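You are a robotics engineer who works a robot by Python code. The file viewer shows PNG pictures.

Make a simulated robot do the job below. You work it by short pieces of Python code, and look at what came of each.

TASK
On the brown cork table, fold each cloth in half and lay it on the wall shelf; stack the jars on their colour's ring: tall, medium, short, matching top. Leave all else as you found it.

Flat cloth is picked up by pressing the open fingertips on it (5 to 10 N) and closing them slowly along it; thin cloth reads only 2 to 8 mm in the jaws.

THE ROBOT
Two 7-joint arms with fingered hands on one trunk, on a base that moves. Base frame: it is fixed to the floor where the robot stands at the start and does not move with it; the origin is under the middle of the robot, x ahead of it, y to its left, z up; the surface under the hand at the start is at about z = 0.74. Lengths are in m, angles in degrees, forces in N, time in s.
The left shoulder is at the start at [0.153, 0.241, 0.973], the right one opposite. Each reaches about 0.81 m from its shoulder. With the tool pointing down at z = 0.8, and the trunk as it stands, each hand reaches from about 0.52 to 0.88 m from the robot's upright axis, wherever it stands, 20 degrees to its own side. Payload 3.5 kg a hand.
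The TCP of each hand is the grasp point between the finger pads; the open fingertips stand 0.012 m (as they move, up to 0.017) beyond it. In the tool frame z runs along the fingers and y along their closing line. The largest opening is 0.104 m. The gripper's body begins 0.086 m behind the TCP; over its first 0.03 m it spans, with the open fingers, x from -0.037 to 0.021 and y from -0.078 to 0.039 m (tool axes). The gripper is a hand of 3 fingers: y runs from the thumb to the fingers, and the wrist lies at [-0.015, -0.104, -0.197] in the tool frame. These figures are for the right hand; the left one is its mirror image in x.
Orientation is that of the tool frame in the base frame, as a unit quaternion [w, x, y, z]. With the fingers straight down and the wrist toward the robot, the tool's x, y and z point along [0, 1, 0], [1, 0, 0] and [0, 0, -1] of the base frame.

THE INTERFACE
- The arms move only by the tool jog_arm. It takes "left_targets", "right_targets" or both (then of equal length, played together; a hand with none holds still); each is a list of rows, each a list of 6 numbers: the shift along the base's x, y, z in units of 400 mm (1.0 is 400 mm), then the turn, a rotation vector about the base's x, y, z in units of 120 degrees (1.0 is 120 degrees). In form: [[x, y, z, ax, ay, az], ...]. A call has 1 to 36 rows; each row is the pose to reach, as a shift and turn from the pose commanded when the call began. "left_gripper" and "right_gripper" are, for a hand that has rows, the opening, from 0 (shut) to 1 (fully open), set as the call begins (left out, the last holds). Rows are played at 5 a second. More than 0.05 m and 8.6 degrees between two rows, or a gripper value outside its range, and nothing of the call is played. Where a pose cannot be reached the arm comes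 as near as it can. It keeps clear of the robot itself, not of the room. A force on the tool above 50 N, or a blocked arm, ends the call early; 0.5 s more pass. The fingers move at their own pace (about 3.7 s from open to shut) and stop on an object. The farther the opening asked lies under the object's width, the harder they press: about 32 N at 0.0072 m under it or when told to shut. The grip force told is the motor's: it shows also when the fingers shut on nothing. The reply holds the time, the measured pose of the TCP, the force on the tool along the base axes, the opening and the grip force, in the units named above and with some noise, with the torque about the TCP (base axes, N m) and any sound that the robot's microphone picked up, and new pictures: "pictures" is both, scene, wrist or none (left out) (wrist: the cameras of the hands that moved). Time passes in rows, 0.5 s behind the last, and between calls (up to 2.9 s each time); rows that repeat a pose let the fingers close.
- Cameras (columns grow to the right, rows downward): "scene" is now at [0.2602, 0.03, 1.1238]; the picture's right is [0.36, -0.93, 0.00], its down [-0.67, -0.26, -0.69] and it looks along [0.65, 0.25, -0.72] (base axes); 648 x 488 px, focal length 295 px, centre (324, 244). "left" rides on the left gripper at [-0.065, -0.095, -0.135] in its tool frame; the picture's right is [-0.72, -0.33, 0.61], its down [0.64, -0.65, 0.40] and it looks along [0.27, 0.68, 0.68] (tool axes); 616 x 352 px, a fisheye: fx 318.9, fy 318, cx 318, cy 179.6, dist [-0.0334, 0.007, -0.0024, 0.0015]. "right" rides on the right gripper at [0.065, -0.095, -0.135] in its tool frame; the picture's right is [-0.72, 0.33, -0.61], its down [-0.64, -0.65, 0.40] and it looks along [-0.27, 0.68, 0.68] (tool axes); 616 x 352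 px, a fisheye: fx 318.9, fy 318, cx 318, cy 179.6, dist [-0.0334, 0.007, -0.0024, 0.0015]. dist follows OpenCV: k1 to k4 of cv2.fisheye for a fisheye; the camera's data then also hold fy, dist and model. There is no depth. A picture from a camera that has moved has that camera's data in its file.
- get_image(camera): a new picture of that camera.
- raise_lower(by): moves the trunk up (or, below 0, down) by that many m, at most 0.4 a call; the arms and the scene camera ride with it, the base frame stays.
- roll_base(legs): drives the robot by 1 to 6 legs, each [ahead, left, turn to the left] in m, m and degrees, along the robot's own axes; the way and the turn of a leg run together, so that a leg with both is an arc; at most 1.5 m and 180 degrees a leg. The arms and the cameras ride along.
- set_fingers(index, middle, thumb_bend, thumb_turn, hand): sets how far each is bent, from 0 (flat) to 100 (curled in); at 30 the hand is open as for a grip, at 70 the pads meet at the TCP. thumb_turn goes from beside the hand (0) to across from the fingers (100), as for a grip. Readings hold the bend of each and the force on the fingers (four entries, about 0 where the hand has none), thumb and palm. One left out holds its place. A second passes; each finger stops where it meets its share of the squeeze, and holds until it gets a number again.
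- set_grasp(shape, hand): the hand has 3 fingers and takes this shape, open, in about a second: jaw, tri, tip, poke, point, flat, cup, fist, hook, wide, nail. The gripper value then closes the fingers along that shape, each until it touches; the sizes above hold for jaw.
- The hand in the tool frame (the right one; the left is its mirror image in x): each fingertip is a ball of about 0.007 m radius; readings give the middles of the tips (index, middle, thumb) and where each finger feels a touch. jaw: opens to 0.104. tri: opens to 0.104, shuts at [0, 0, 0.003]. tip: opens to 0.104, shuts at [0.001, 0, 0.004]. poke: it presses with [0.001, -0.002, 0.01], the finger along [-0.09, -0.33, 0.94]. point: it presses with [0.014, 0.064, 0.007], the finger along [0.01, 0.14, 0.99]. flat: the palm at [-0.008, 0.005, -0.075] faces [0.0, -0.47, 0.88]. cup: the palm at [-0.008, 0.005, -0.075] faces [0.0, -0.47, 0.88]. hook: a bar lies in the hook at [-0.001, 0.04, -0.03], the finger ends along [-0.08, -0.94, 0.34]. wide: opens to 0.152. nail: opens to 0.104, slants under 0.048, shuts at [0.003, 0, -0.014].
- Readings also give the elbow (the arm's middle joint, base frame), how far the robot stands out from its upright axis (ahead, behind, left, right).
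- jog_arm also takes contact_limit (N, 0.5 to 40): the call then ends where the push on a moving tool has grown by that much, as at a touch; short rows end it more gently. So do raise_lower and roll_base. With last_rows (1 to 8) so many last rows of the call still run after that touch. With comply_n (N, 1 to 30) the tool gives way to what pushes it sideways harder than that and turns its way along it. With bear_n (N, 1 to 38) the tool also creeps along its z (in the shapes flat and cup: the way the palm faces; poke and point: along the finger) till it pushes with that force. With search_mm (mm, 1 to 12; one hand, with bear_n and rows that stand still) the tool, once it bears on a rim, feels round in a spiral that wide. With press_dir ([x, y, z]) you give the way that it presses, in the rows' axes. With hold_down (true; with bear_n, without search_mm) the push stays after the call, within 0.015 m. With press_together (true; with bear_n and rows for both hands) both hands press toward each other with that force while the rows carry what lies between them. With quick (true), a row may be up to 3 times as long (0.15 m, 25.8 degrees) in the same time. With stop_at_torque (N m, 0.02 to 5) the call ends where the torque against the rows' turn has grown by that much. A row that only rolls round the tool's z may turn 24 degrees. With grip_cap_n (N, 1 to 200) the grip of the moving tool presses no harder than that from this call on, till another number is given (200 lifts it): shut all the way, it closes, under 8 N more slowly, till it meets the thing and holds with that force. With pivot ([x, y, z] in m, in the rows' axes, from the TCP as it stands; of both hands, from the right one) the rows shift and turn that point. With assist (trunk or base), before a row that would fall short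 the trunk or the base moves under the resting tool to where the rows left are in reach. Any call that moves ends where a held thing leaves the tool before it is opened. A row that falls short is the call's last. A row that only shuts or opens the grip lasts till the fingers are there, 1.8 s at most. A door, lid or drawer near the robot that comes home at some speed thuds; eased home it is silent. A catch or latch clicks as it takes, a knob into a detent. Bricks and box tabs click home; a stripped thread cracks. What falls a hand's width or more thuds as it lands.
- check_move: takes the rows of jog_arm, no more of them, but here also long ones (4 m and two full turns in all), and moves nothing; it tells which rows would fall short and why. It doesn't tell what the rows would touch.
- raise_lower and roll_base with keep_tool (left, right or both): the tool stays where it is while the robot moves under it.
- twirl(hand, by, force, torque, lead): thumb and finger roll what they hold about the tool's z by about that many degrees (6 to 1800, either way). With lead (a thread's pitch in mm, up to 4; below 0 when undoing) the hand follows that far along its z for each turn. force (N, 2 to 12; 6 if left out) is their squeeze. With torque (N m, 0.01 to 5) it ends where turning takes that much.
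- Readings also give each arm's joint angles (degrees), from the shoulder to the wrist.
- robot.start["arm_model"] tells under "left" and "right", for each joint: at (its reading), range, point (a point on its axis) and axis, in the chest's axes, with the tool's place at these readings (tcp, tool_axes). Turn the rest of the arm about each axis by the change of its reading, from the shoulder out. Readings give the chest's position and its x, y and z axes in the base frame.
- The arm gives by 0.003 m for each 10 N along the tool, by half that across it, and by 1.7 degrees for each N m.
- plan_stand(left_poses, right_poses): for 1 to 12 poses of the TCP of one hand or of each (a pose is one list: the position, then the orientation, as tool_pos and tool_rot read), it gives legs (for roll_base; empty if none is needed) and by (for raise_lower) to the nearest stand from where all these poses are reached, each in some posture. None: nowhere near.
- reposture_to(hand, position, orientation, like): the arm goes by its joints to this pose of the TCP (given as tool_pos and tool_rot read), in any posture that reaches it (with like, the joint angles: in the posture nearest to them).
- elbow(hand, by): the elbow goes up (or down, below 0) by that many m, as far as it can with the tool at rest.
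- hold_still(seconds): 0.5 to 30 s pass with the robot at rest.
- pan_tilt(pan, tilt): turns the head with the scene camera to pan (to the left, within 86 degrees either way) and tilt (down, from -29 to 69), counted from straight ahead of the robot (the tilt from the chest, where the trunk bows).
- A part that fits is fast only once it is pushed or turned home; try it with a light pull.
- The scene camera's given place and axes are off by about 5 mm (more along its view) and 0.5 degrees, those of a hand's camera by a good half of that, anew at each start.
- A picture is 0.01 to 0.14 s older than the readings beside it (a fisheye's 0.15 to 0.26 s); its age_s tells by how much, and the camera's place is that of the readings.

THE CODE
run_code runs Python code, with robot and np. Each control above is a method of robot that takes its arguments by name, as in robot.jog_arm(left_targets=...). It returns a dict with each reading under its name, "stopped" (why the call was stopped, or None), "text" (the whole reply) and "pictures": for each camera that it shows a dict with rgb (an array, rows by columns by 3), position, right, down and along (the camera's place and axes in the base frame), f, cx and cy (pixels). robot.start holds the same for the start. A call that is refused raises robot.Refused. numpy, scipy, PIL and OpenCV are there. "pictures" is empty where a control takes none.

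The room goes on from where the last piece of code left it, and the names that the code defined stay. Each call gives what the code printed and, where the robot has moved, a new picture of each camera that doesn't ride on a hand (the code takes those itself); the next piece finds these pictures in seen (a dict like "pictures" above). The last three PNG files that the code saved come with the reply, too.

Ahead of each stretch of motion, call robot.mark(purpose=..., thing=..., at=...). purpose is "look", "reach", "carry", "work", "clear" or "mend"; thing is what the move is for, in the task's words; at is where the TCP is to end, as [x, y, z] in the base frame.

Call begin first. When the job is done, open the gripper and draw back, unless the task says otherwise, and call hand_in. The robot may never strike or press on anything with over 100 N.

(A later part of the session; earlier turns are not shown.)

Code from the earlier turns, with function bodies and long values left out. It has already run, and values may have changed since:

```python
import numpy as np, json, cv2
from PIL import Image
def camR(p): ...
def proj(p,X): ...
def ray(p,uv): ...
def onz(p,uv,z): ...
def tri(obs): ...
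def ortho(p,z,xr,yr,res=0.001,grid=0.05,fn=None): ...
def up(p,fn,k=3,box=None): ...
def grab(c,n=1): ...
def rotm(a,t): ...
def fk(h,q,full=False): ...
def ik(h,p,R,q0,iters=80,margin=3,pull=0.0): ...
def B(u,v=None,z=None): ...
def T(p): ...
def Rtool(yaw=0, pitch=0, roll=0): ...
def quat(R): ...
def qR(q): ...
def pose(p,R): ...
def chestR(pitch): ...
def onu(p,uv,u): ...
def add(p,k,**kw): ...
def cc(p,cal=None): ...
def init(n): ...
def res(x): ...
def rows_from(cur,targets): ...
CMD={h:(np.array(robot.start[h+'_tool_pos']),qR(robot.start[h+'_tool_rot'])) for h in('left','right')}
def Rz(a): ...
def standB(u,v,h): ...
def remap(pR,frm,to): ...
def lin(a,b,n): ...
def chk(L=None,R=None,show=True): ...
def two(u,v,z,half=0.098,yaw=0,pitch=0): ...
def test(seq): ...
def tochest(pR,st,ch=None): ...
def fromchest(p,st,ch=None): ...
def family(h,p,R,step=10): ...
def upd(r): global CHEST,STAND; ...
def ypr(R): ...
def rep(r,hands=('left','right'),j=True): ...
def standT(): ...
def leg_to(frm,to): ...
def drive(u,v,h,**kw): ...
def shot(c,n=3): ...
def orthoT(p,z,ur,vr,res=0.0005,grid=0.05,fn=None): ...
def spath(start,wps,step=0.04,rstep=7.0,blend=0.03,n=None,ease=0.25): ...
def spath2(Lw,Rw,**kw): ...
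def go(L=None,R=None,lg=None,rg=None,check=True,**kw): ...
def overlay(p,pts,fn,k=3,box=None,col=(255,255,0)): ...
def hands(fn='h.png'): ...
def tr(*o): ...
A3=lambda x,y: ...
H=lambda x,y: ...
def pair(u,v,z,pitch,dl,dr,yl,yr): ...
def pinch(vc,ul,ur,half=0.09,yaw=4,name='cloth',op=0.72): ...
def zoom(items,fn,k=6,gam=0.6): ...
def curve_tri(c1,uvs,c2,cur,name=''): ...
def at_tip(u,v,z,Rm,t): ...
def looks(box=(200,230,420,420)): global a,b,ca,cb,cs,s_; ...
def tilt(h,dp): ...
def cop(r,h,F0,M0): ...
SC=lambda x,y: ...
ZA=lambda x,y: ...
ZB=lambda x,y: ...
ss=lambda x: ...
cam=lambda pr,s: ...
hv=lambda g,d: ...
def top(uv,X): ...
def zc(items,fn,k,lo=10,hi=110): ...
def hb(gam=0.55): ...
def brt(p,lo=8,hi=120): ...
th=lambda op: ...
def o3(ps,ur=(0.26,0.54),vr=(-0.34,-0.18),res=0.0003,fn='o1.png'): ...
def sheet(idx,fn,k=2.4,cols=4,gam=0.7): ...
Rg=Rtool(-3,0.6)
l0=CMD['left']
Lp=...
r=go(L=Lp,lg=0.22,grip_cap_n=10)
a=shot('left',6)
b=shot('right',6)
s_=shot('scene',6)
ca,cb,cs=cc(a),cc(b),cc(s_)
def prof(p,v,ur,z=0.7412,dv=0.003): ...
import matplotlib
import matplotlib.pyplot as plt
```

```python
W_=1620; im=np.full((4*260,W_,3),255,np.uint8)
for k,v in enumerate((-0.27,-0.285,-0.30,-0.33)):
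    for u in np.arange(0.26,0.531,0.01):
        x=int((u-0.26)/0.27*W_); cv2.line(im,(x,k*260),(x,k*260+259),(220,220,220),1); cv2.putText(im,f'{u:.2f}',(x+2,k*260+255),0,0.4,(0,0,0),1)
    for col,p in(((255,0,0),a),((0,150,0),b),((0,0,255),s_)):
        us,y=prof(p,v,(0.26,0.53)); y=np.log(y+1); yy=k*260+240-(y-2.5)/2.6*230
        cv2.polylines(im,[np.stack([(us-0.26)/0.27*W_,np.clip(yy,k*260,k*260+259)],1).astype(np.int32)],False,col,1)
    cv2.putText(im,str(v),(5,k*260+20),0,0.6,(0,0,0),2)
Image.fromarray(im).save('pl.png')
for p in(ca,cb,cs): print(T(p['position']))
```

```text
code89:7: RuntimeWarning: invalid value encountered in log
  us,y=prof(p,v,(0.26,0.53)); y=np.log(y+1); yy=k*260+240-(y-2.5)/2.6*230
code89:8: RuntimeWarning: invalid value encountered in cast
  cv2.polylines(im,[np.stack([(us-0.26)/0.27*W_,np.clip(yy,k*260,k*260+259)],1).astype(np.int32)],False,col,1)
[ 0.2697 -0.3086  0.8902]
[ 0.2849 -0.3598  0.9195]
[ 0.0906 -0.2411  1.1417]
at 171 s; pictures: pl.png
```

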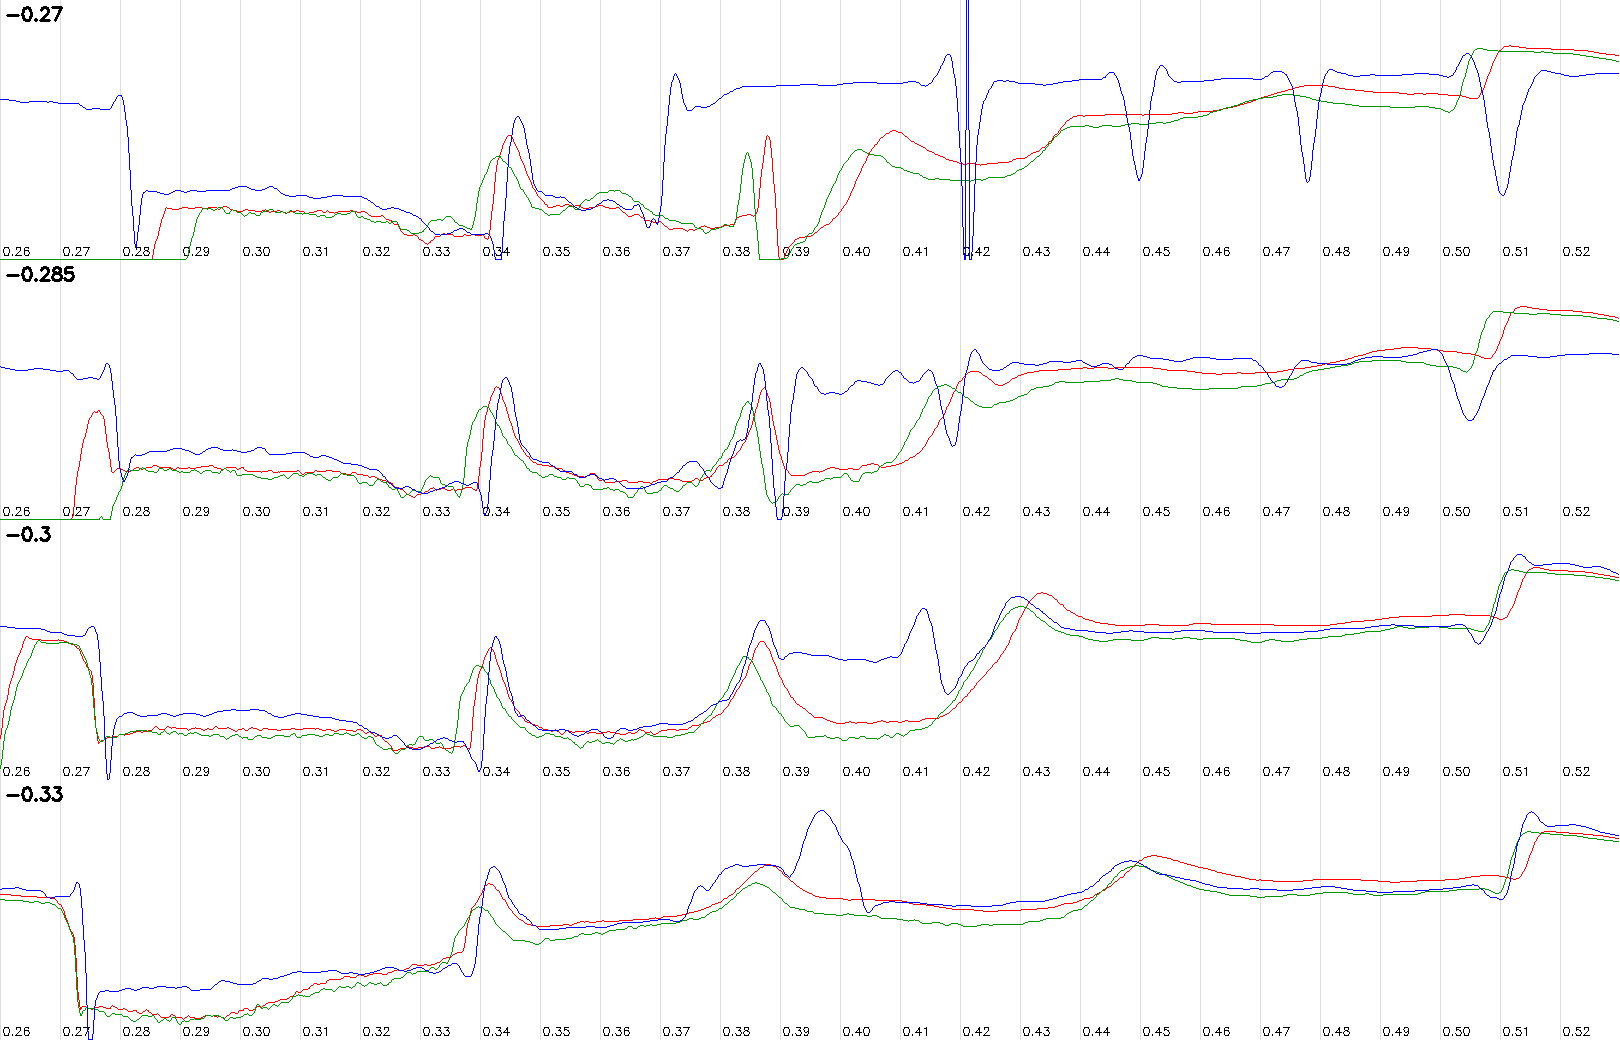

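```python
robot.mark(purpose='work',thing='black cloth',at=[float(x) for x in B(0.381,-0.254,0.7533)])
l0=CMD['left']; e=(B(0.381,-0.2542,0.7533),Rg)
r=go(L=lin(l0,e,4)+[e]*4,lg=0.015,grip_cap_n=7.5); rep(r,('left',))
a=shot('left',6); b=shot('right',6); s_=shot('scene',3); ca,cb,cs=cc(a),cc(b),cc(s_)
zc([(a,(280,170,410,320)),(b,(10,20,160,160))],'z1.png',7,10,100)
```

```text
t 173.2 stopped: None
  left T [ 0.3808 -0.2544  0.7543] ypr [-3.1  0.7 -0.1] F [-1.1, 0.1, 1.8] M [0.02, -0.02, -0.02] w 0.0 gf 7.0 ff [0.1, 0.1, 0.0, 0.0, 0.1, 0.0]
     tips [[-0.0071, 0.0035, 0.0047], [0.0103, 0.003, 0.0023], [0.0003, -0.007, 0.0042]] q [105.5, 15.9, -87.8, 111.3, 46.7, -93.3, 90.1]
  > left_mean force : [0.11, 0.16, 2.45]
  > right_mean force : [-0.2, -0.32, -0.53]
  > left joints allow a turn about the tool's z of : [220.0, -40.0]
at 173 s; pictures: scene, z1.png
```

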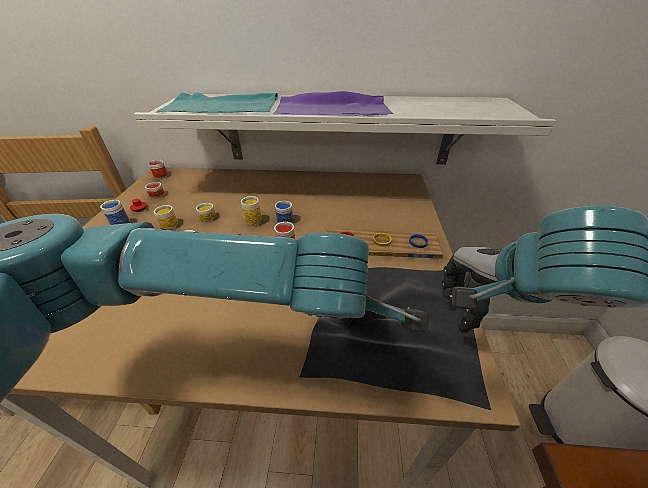

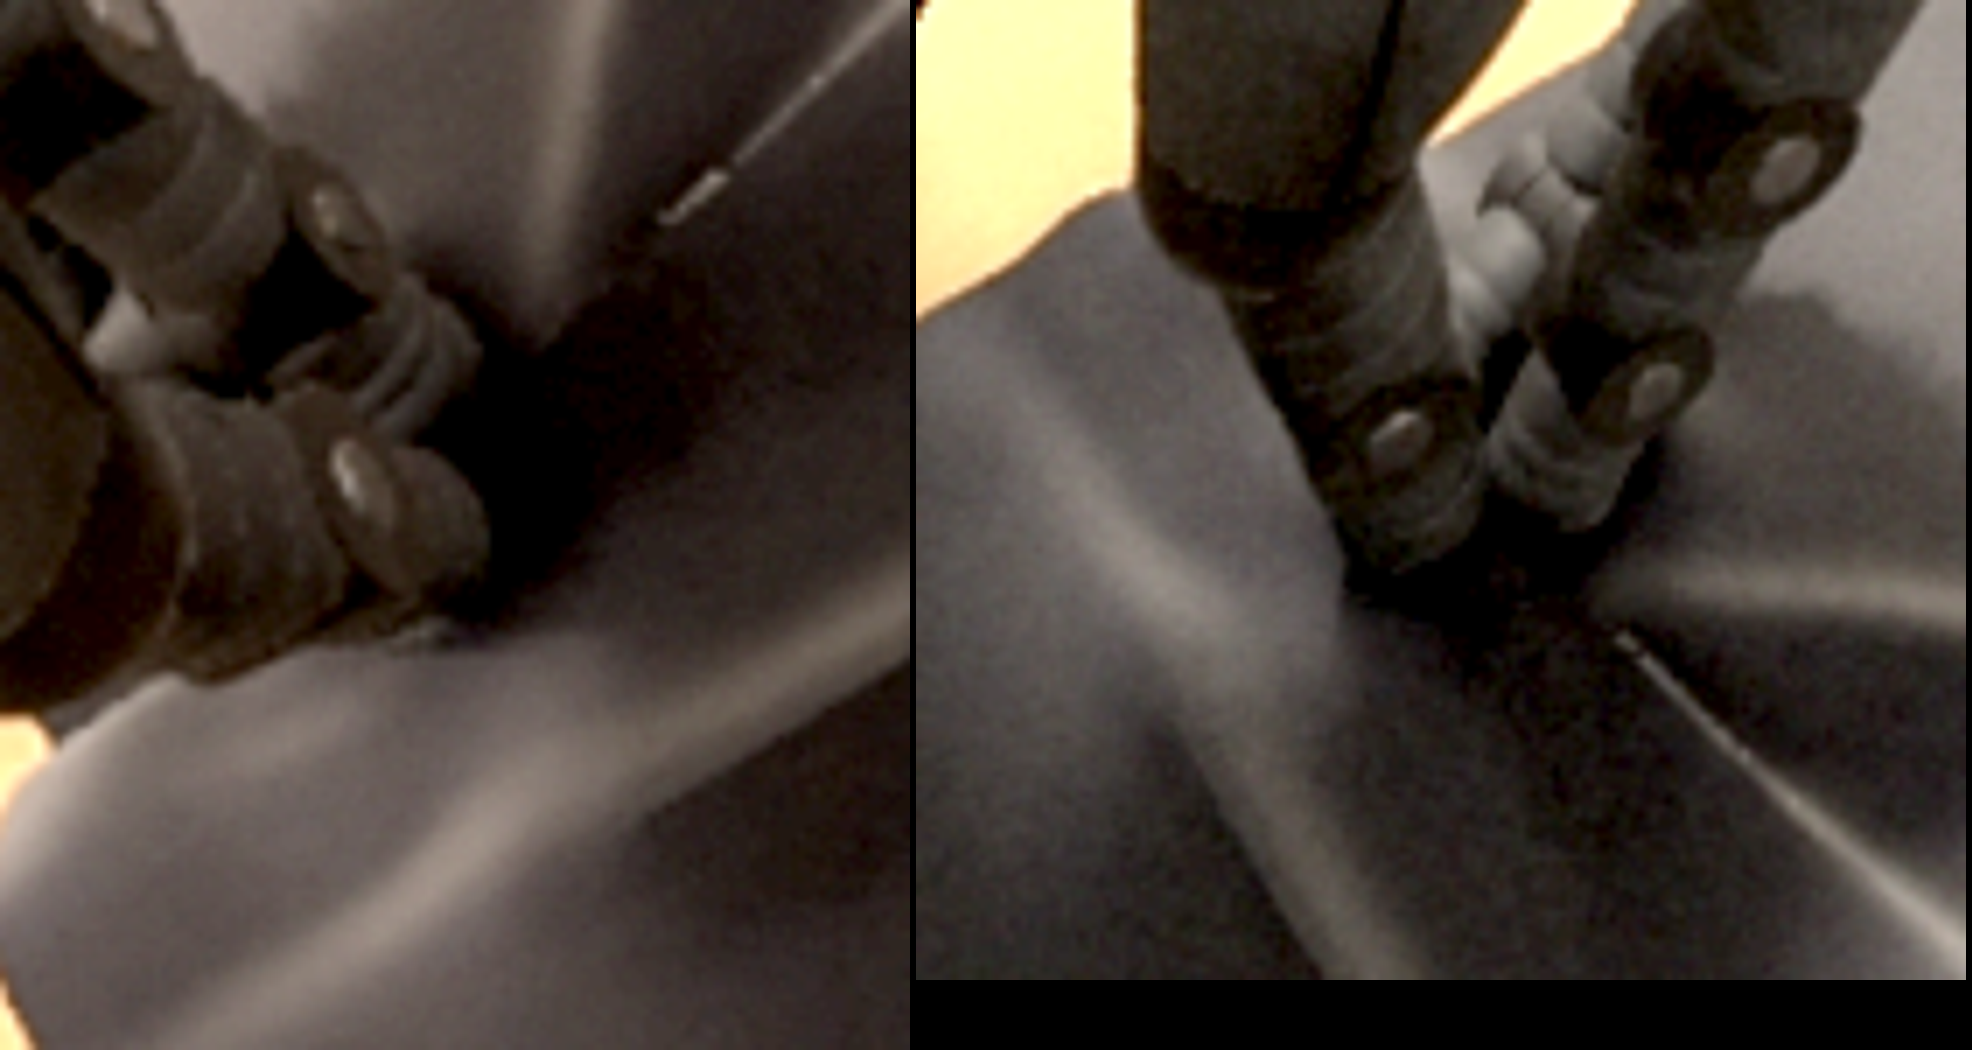

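```python
robot.mark(purpose='mend',thing='black cloth',at=[float(x) for x in B(0.32,-0.255,0.762)])
l0=CMD['left']; Rm=Rtool(-8,11)
pA=at_tip(0.299,-0.248,0.7498,Rm,th(0.5)); pB=at_tip(0.266,-0.247,0.7498,Rm,th(0.88))
Lp=spath(l0,[(l0[0]+[0,0,0.026],l0[1]),(pA[0]+[0,0,0.022],Rm),pA],step=0.013,blend=0.012)
print(len(Lp),T(pA[0]),T(pB[0])); c=chk(Lp+lin(pA,pB,4))
```

```text
10 [ 0.3315 -0.2526  0.7592] [ 0.3177 -0.2543  0.763 ]
every row is in reach
at 173 s; pictures: scene
```

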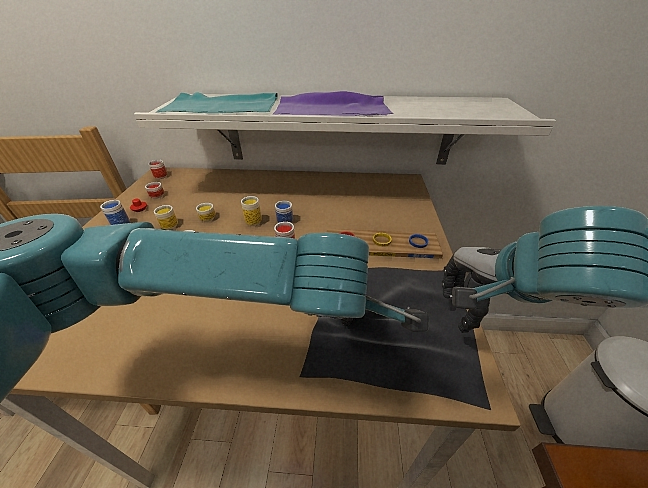

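```python
l0=CMD['left']
r=go(L=spath(l0,[(l0[0]+[0,0,0.023],l0[1])],step=0.008)); rep(r,('left',))
a=shot('left',3); b=shot('right',3); ca,cb=cc(a),cc(b); hb()
```

```text
t 174.5 stopped: None
  left T [ 0.3813 -0.2541  0.7766] ypr [-3.   0.7 -0.1] F [0.2, -0.4, -0.5] M [0.04, 0.0, 0.01] w 0.0 gf 7.4 ff [0.0, 0.1, 0.0, 0.0, 0.0, 0.0]
     tips [[-0.0065, 0.0039, 0.0045], [0.0107, 0.0033, 0.0029], [0.0007, -0.0069, 0.0045]] q [107.4, 15.8, -85.3, 111.5, 49.3, -95.1, 89.0]
  > left joints allow a turn about the tool's z of : [210.0, -120.0]
at 175 s; pictures: scene, h.png
```

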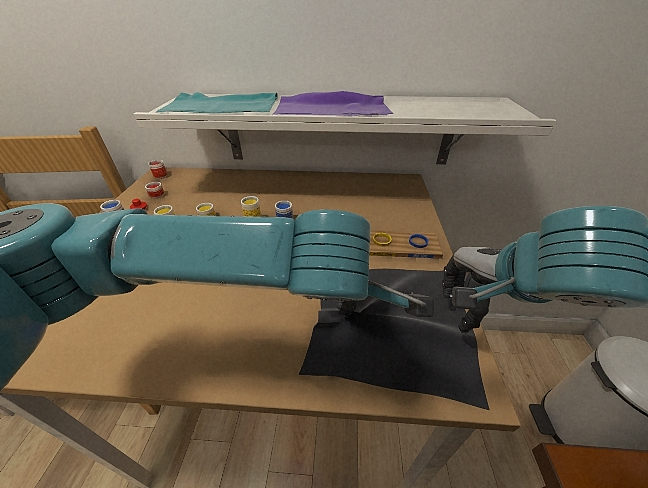

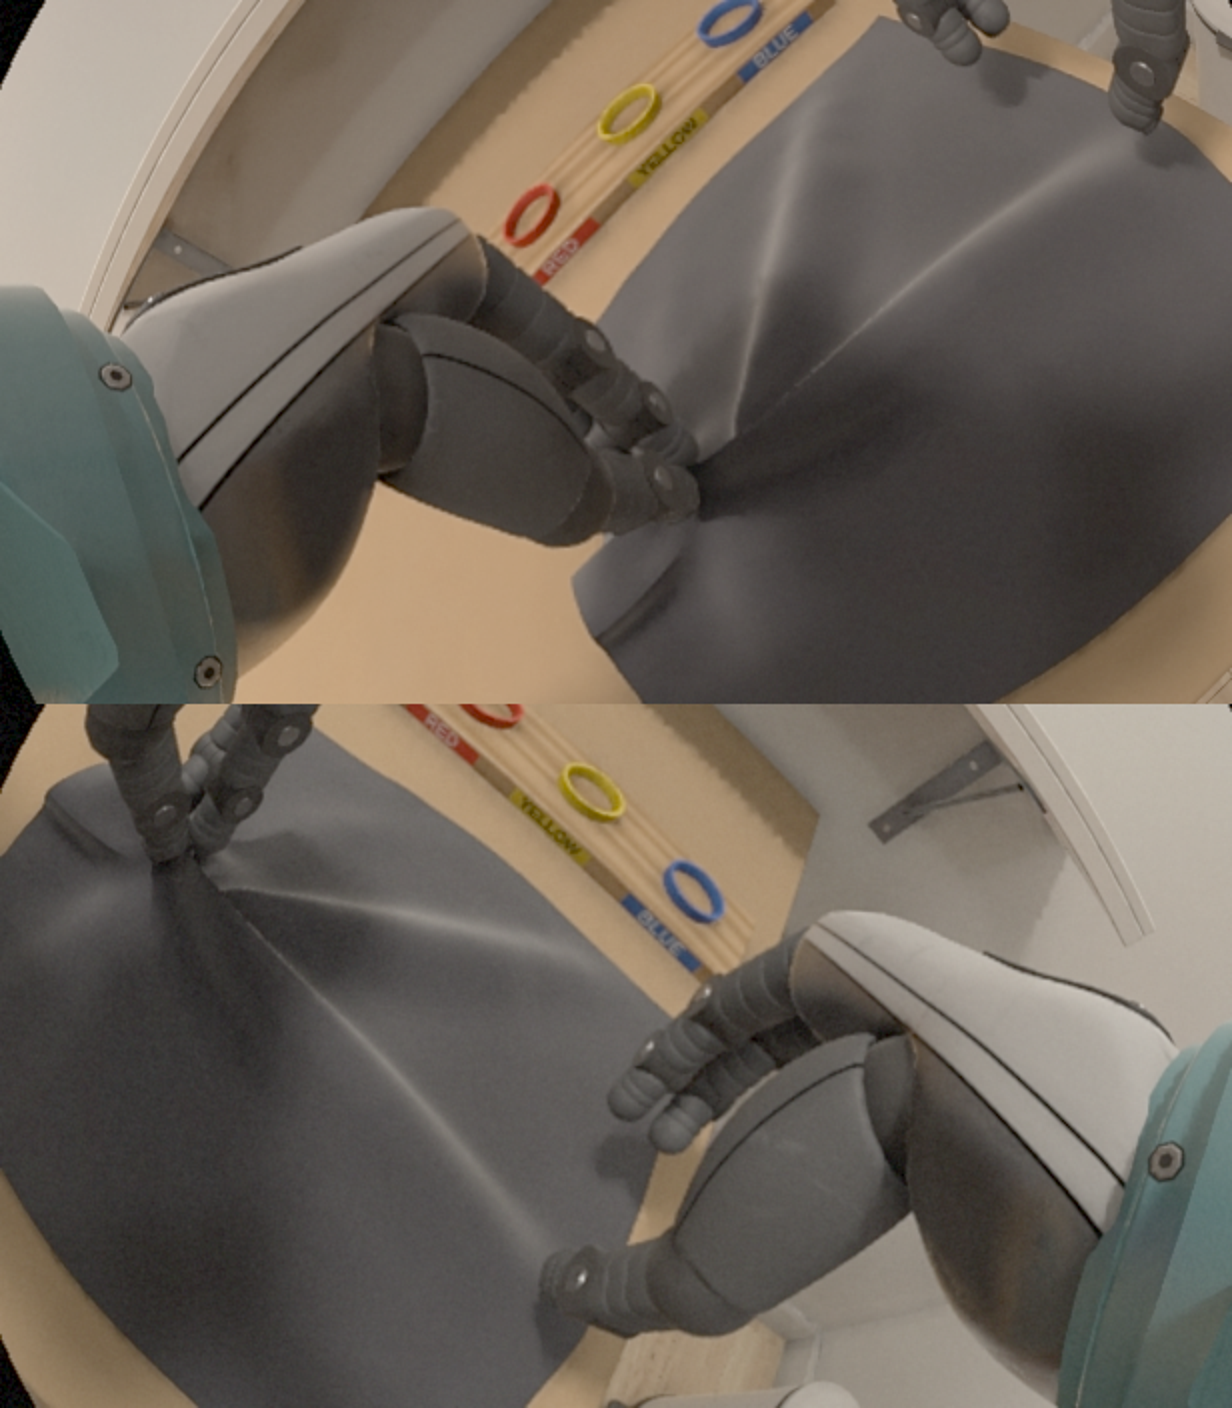

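```python
robot.mark(purpose='work',thing='black cloth',at=[float(x) for x in B(0.383,-0.264,0.845)])
Lp,Rp=spath2([(B(0.382,-0.257,0.81),Rtool(-6,0.6)),(B(0.383,-0.266,0.845),Rtool(-11,0.6))],[(B(0.381,-0.418,0.800),Rtool(3,0.3))],step=0.009)
print(len(Lp))
r=go(Lp,Rp); rep(r)
a=shot('left',4); b=shot('right',4); s_=shot('scene',4); ca,cb,cs=cc(a),cc(b),cc(s_); hb()
zoom([(s_,(290,230,530,430))],'z1.png',k=6,gam=0.55)
```

```text
11
t 177.0 stopped: None
  left T [ 0.3831 -0.2664  0.8447] ypr [-10.9   0.2   0.3] F [-0.1, -0.1, -0.6] M [0.03, -0.03, 0.01] w 0.0 gf 7.2 ff [0.1, 0.1, 0.0, 0.0, 0.0, 0.0]
     tips [[-0.0065, 0.0039, 0.0045], [0.0107, 0.0033, 0.0029], [0.0007, -0.0069, 0.0045]] q [114.0, 14.9, -78.8, 108.4, 58.6, -94.5, 78.1]
  right T [ 0.3806 -0.4182  0.8004] ypr [3.  0.2 0.1] F [0.0, 0.0, -0.8] M [0.06, -0.04, 0.0] w 0.0452 gf 0.0 ff [0.0, 0.0, 0.1, 0.0, 0.1, 0.0]
     tips [[0.0052, 0.0301, 0.0049], [-0.0113, 0.0294, 0.0046], [0.0005, -0.0307, 0.0029]] q [120.7, 50.6, -94.4, 128.2, -120.6, 79.3, -101.5]
  > left joints allow a turn about the tool's z of : [150.0, -110.0]
  > right joints allow a turn about the tool's z of : [40.0, -40.0]
at 177 s; pictures: scene, h.png, z1.png
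```

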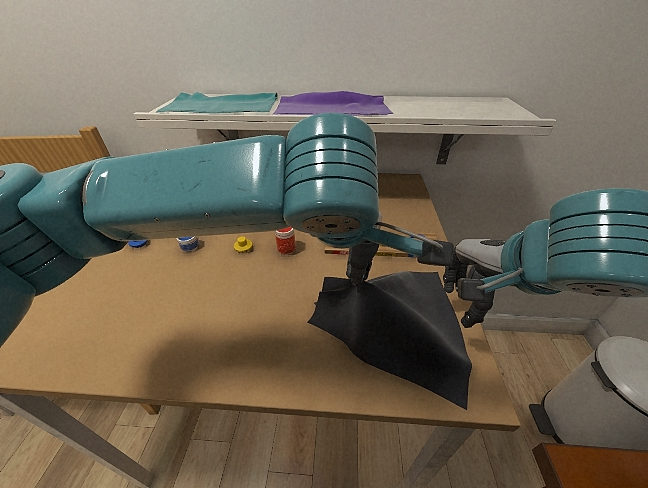

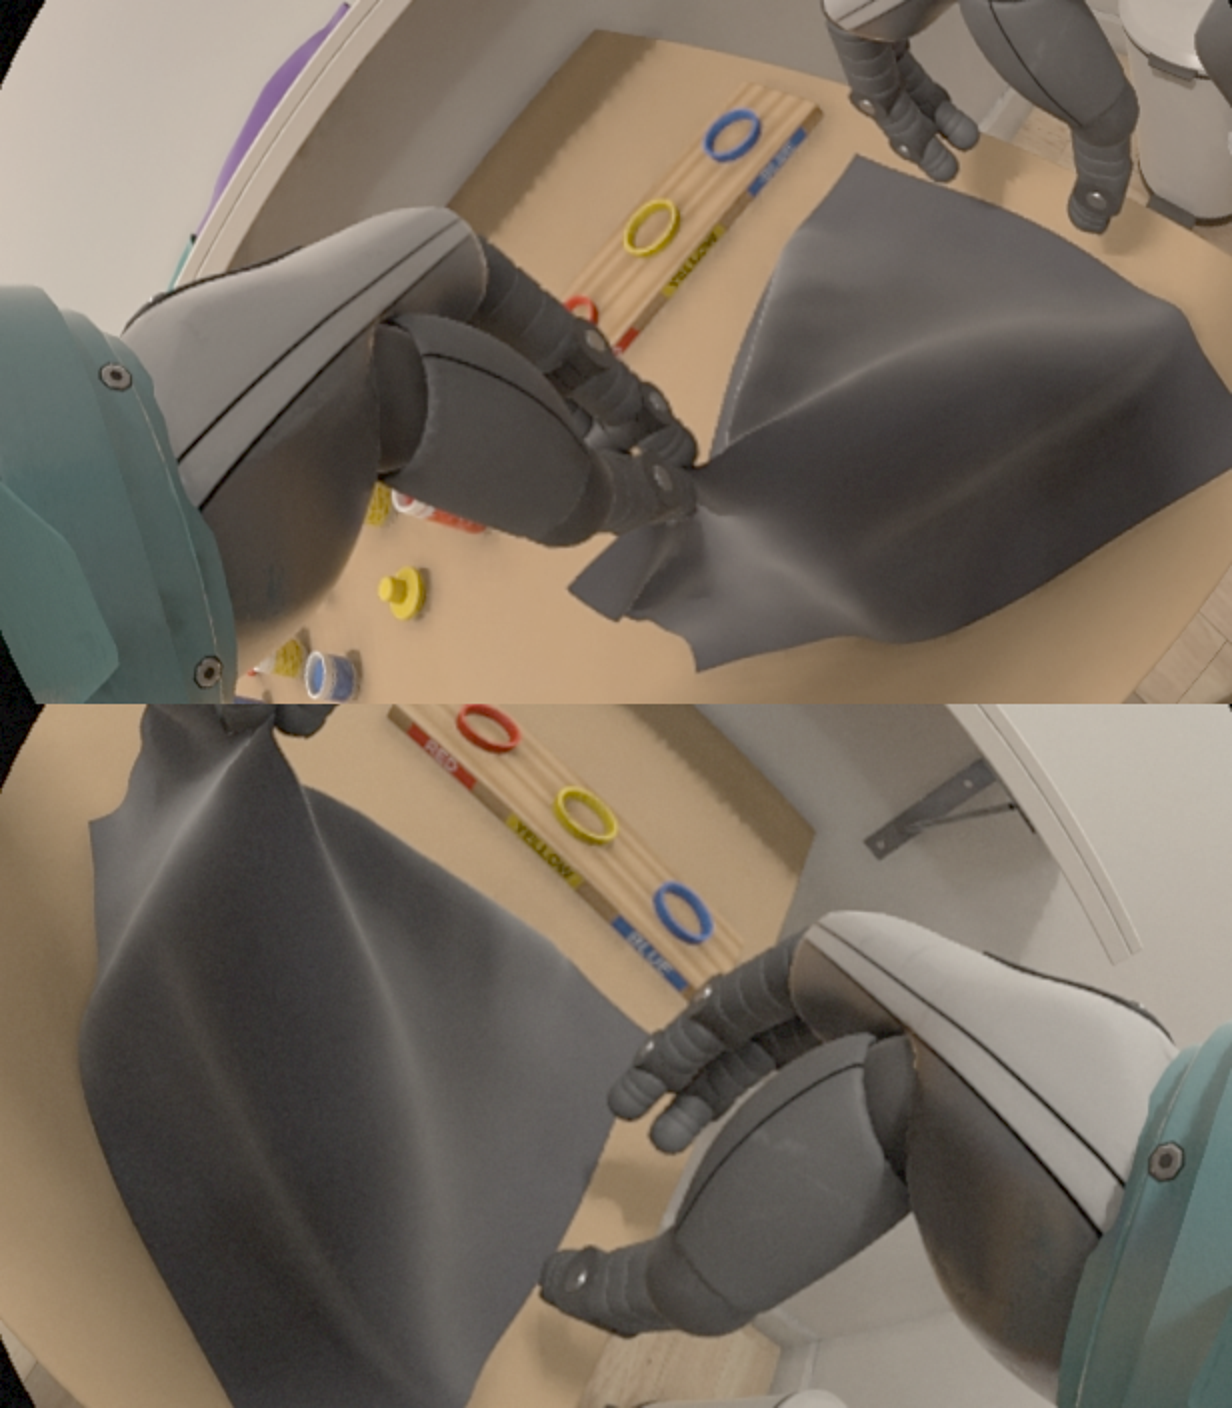

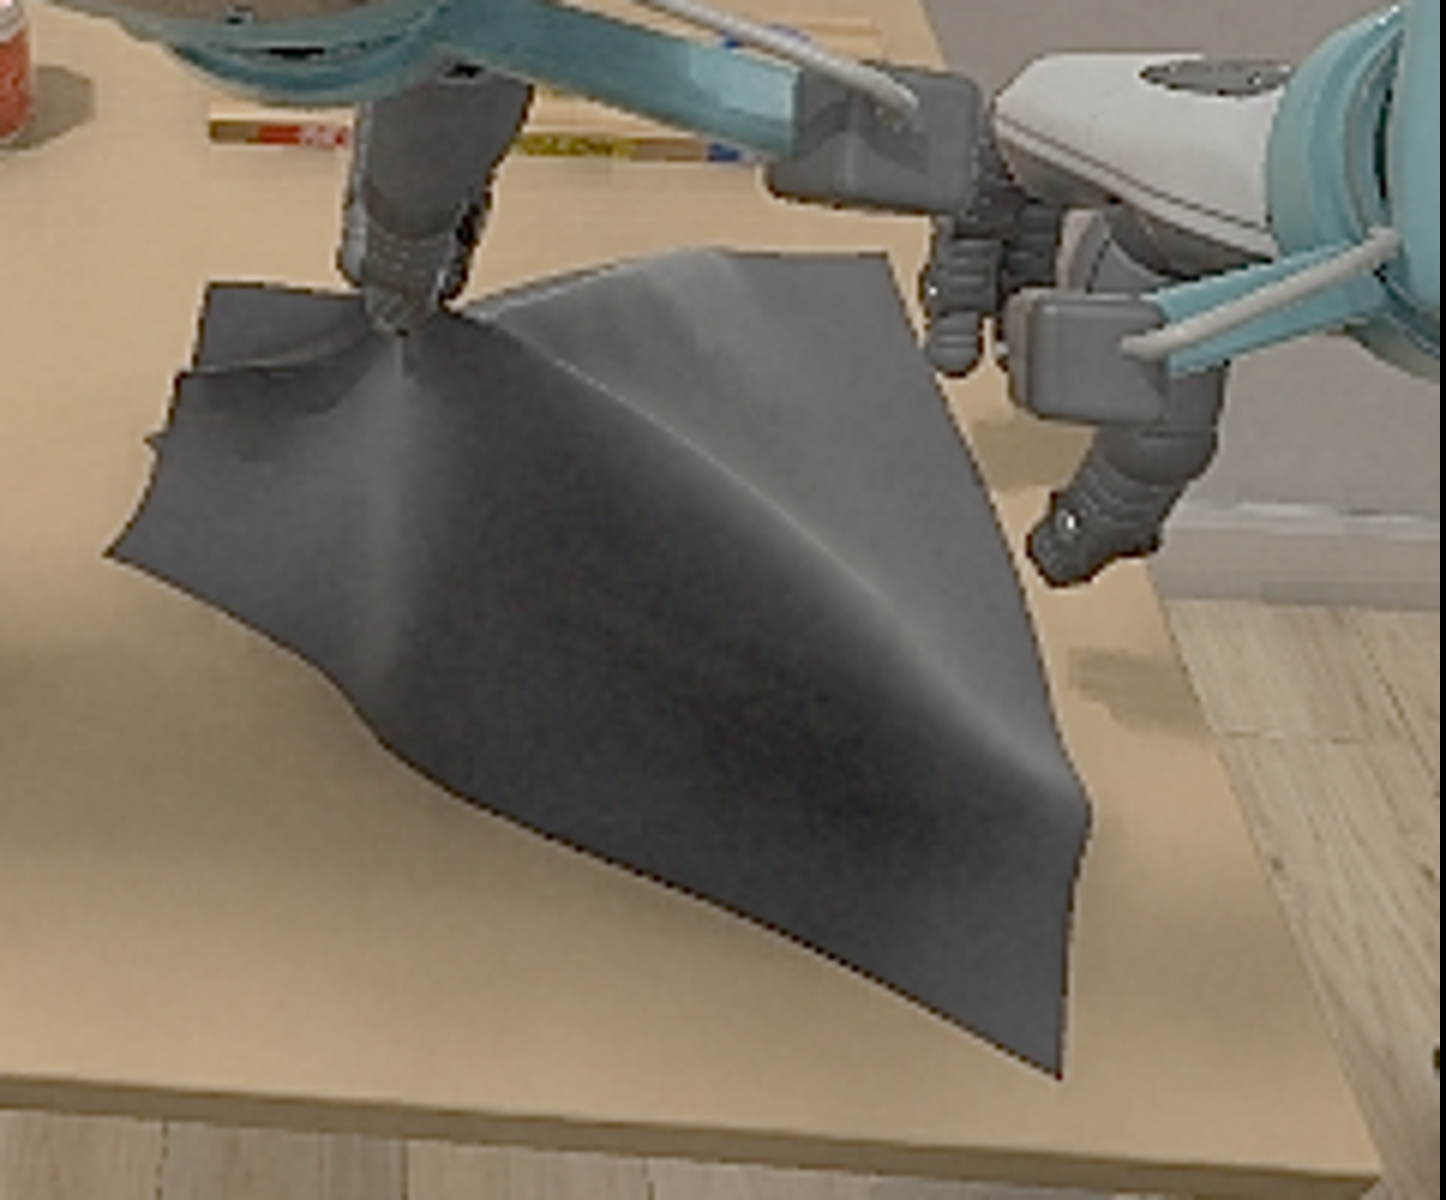

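```python
FR=tr((cs,(290+888/6,230+253/6)),(ca,(428,77.5)))
NR=onz(cs,np.array((290+1061/6,230+1080/6)),0.7412); print('NR',T(NR))
RE=tr((cs,(290+1091/6,230+805/6)),(ca,(591,156)))
NL=tr((cs,(290+105/6,230+553/6)),(ca,(348.5,335.5)),(cb,(44.5,59)))
o3([s_,a,b],ur=(0.24,0.52),vr=(-0.47,-0.29),res=0.0003)
```

```text
[ 0.5552 -0.4496  0.689 ] [array([-0.,  0.]), array([-0. , -0.1])]
NR [ 0.2553 -0.4079  0.7412]
[ 0.3132 -0.4282  0.7496] [array([-0.5,  0.1]), array([ 0.3, -0.8])]
[ 0.3725 -0.1901  0.7421] [array([-0.6, -0.6]), array([3. , 0.4]), array([ 0.8, -1.7])]
at 177 s; pictures: o1.png
```

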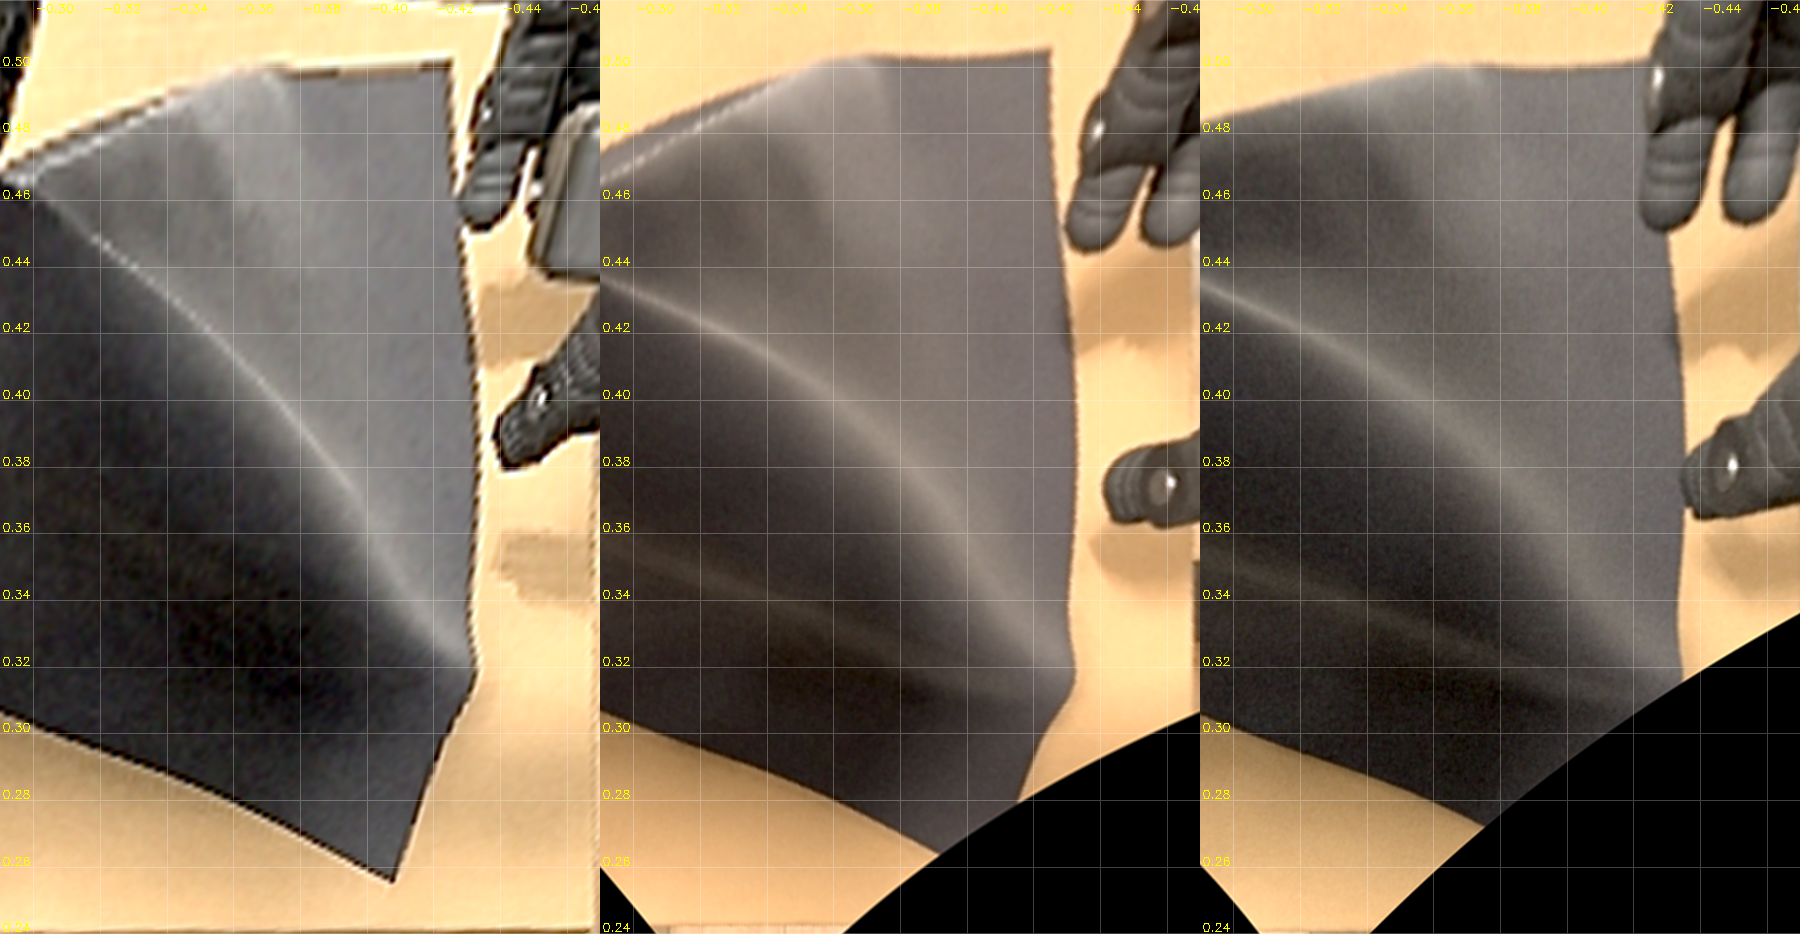

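```python
gr=(B(0.3775,-0.392,0.7545),Rtool(2,0.8))
robot.mark(purpose='reach',thing='black cloth',at=[float(x) for x in gr[0]])
Lp,Rp=spath2([(B(0.383,-0.269,0.8445),Rtool(-13,0.3))],[(gr[0]+[0,0,0.032],gr[1]),gr],step=0.011,blend=0.012)
print(len(Rp),min(np.linalg.norm(cam(l,-1)-cam(r_,1)) for l,r_ in zip(Lp,Rp)))
r=go(Lp,Rp,rg=0.29); rep(r,j=False); F0=np.array(r['right_ft_force']); M0=np.array(r['right_wrist_torque'])
r=go(R=[CMD['right']]*3,bear_n=3); rep(r,('right',)); print(cop(r,'right',F0,M0))
a=shot('left',4); b=shot('right',4); s_=shot('scene',4); ca,cb,cs=cc(a),cc(b),cc(s_); hb()
zc([(b,(200,150,380,340))],'z1.png',7,10,110)
```

```text
8 0.06064935874217191
t 179.0 stopped: None
  left T [ 0.3832 -0.2687  0.8443] ypr [-13.    0.2  -0.1] F [0.0, -0.7, -0.3] M [0.1, 0.01, 0.04] w 0.0 gf 7.7 ff [0.0, 0.0, 0.0, 0.0, 0.0, 0.0]
  right T [ 0.3782 -0.3919  0.754 ] ypr [ 1.9  0.7 -0. ] F [0.0, -0.5, 0.0] M [0.08, -0.01, 0.05] w 0.0303 gf 0.0 ff [0.1, 0.1, 0.0, 0.0, 0.0, 0.0]
  > left joints allow a turn about the tool's z of : [150.0, -120.0]
  > right joints allow a turn about the tool's z of : [30.0, -50.0]
t 179.9 stopped: None
  right T [ 0.3783 -0.3917  0.7523] ypr [2.  0.7 0.1] F [-0.5, -0.4, 4.8] M [0.01, 0.1, 0.04] w 0.0308 gf 0.1 ff [0.0, 0.0, 0.1, 0.0, 0.1, 0.0]
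     tips [[0.0055, 0.0224, 0.0039], [-0.0108, 0.021, 0.0036], [-0.0005, -0.0235, 0.0038]] q [114.3, 44.9, -97.8, 127.9, -130.3, 79.8, -93.5]
  > left_mean force : [0.05, -0.57, -0.2]
  > right_mean force : [-0.08, -0.37, 1.06]
  > right joints allow a turn about the tool's z of : [60.0, -50.0]
(np.float64(-0.02459452677484999), array([-0.4636,  0.2123,  4.8   ]))
at 180 s; pictures: scene, h.png, z1.png
```

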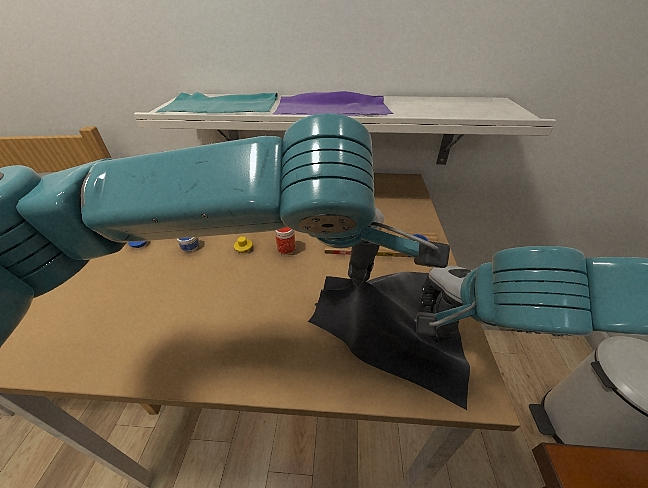

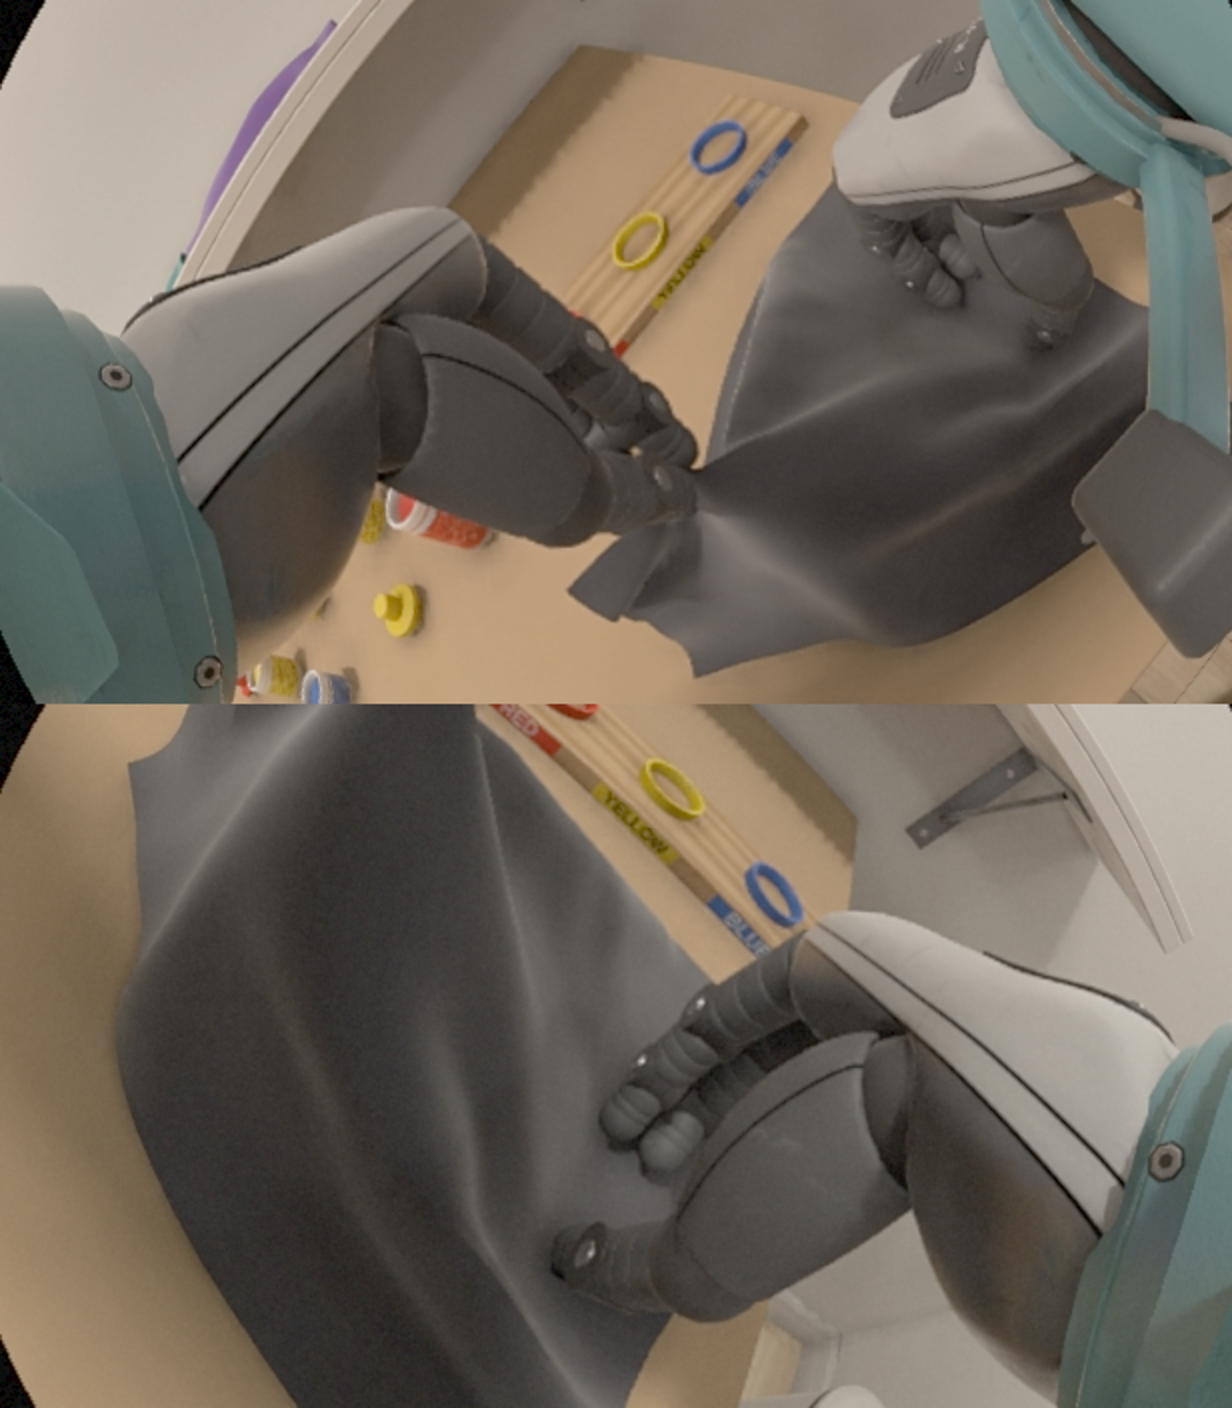

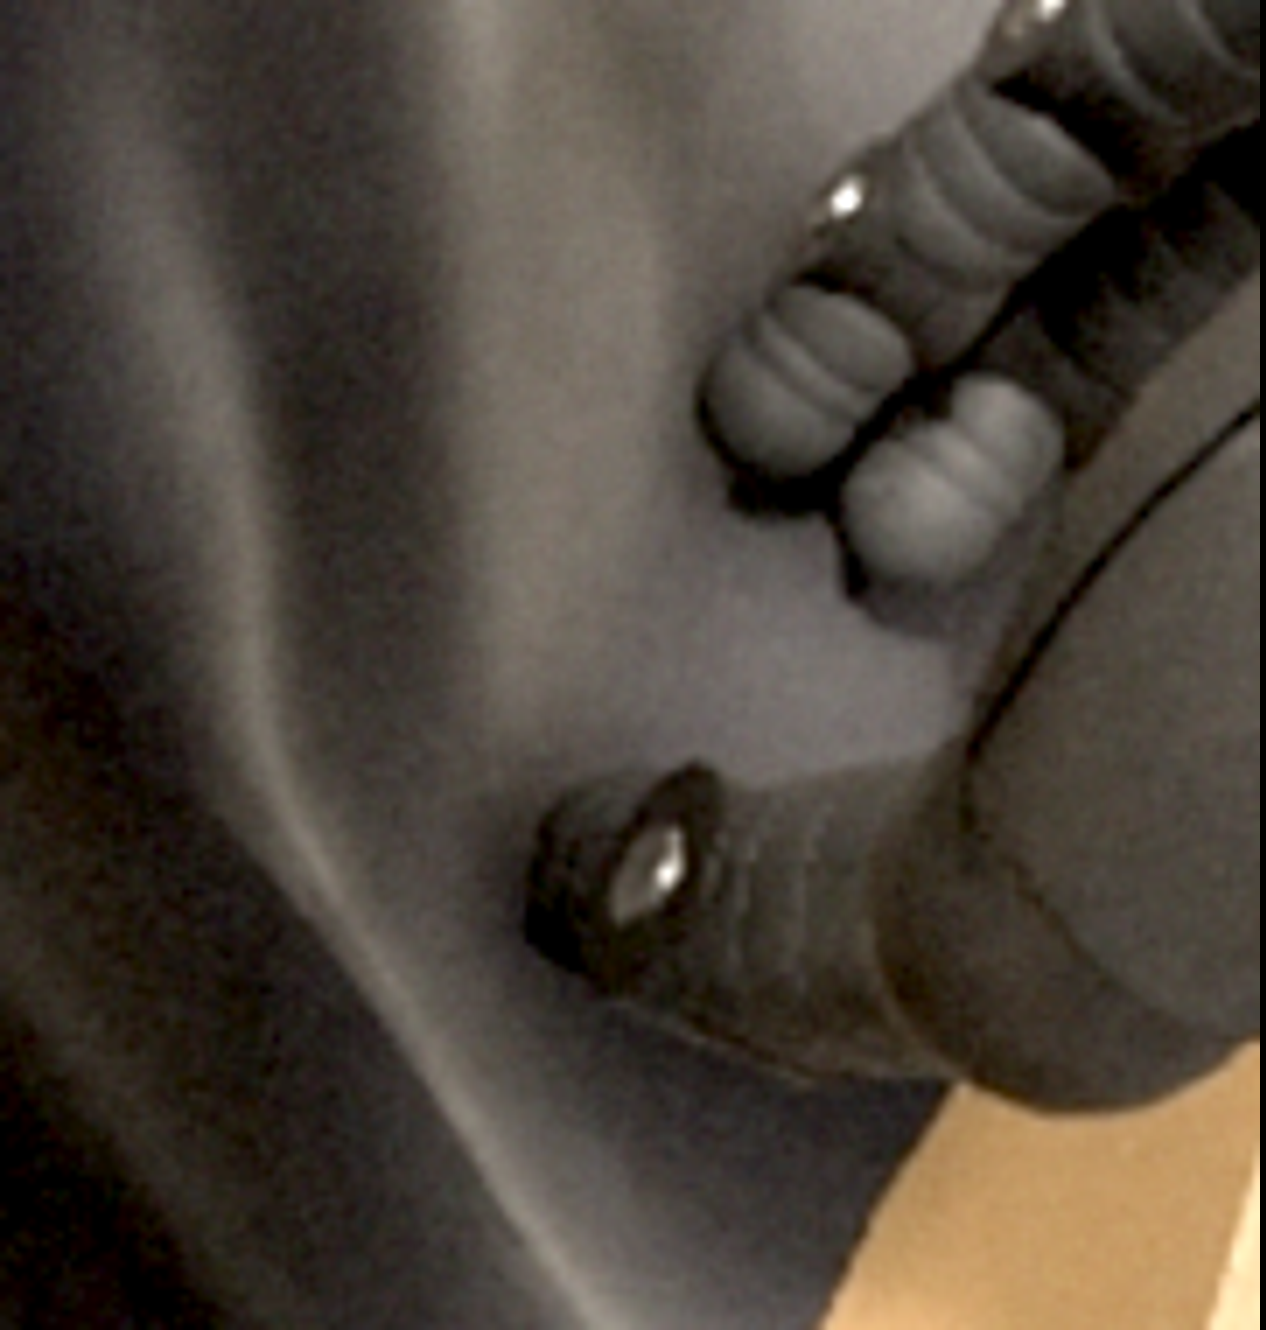

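```python
robot.mark(purpose='work',thing='black cloth',at=[float(x) for x in B(0.392,-0.392,0.753)])
r0=CMD['right']
r=go(R=lin(r0,(r0[0]+B(0.014,0,0),r0[1]),5),bear_n=3); rep(r,('right',))
a=shot('left',4); b=shot('right',4); s_=shot('scene',2); ca,cb,cs=cc(a),cc(b),cc(s_); hb()
zc([(b,(200,150,380,340)),(a,(420,90,580,230))],'z1.png',6,10,110)
o3([a,b],ur=(0.30,0.46),vr=(-0.46,-0.32),res=0.0002)
```

```text
t 181.4 stopped: None
  right T [ 0.3917 -0.3913  0.7524] ypr [2.1 0.7 0.1] F [-2.0, -1.3, 2.0] M [0.03, -0.03, 0.02] w 0.0301 gf 0.0 ff [0.0, 0.0, 0.0, 0.1, 0.0, 0.0]
     tips [[0.0055, 0.0224, 0.0039], [-0.0108, 0.021, 0.0036], [-0.0001, -0.0216, 0.0032]] q [114.2, 44.2, -97.5, 124.8, -129.8, 78.4, -95.4]
  > right joints allow a turn about the tool's z of : [60.0, -50.0]
at 182 s; pictures: scene, h.png, o1.png
```

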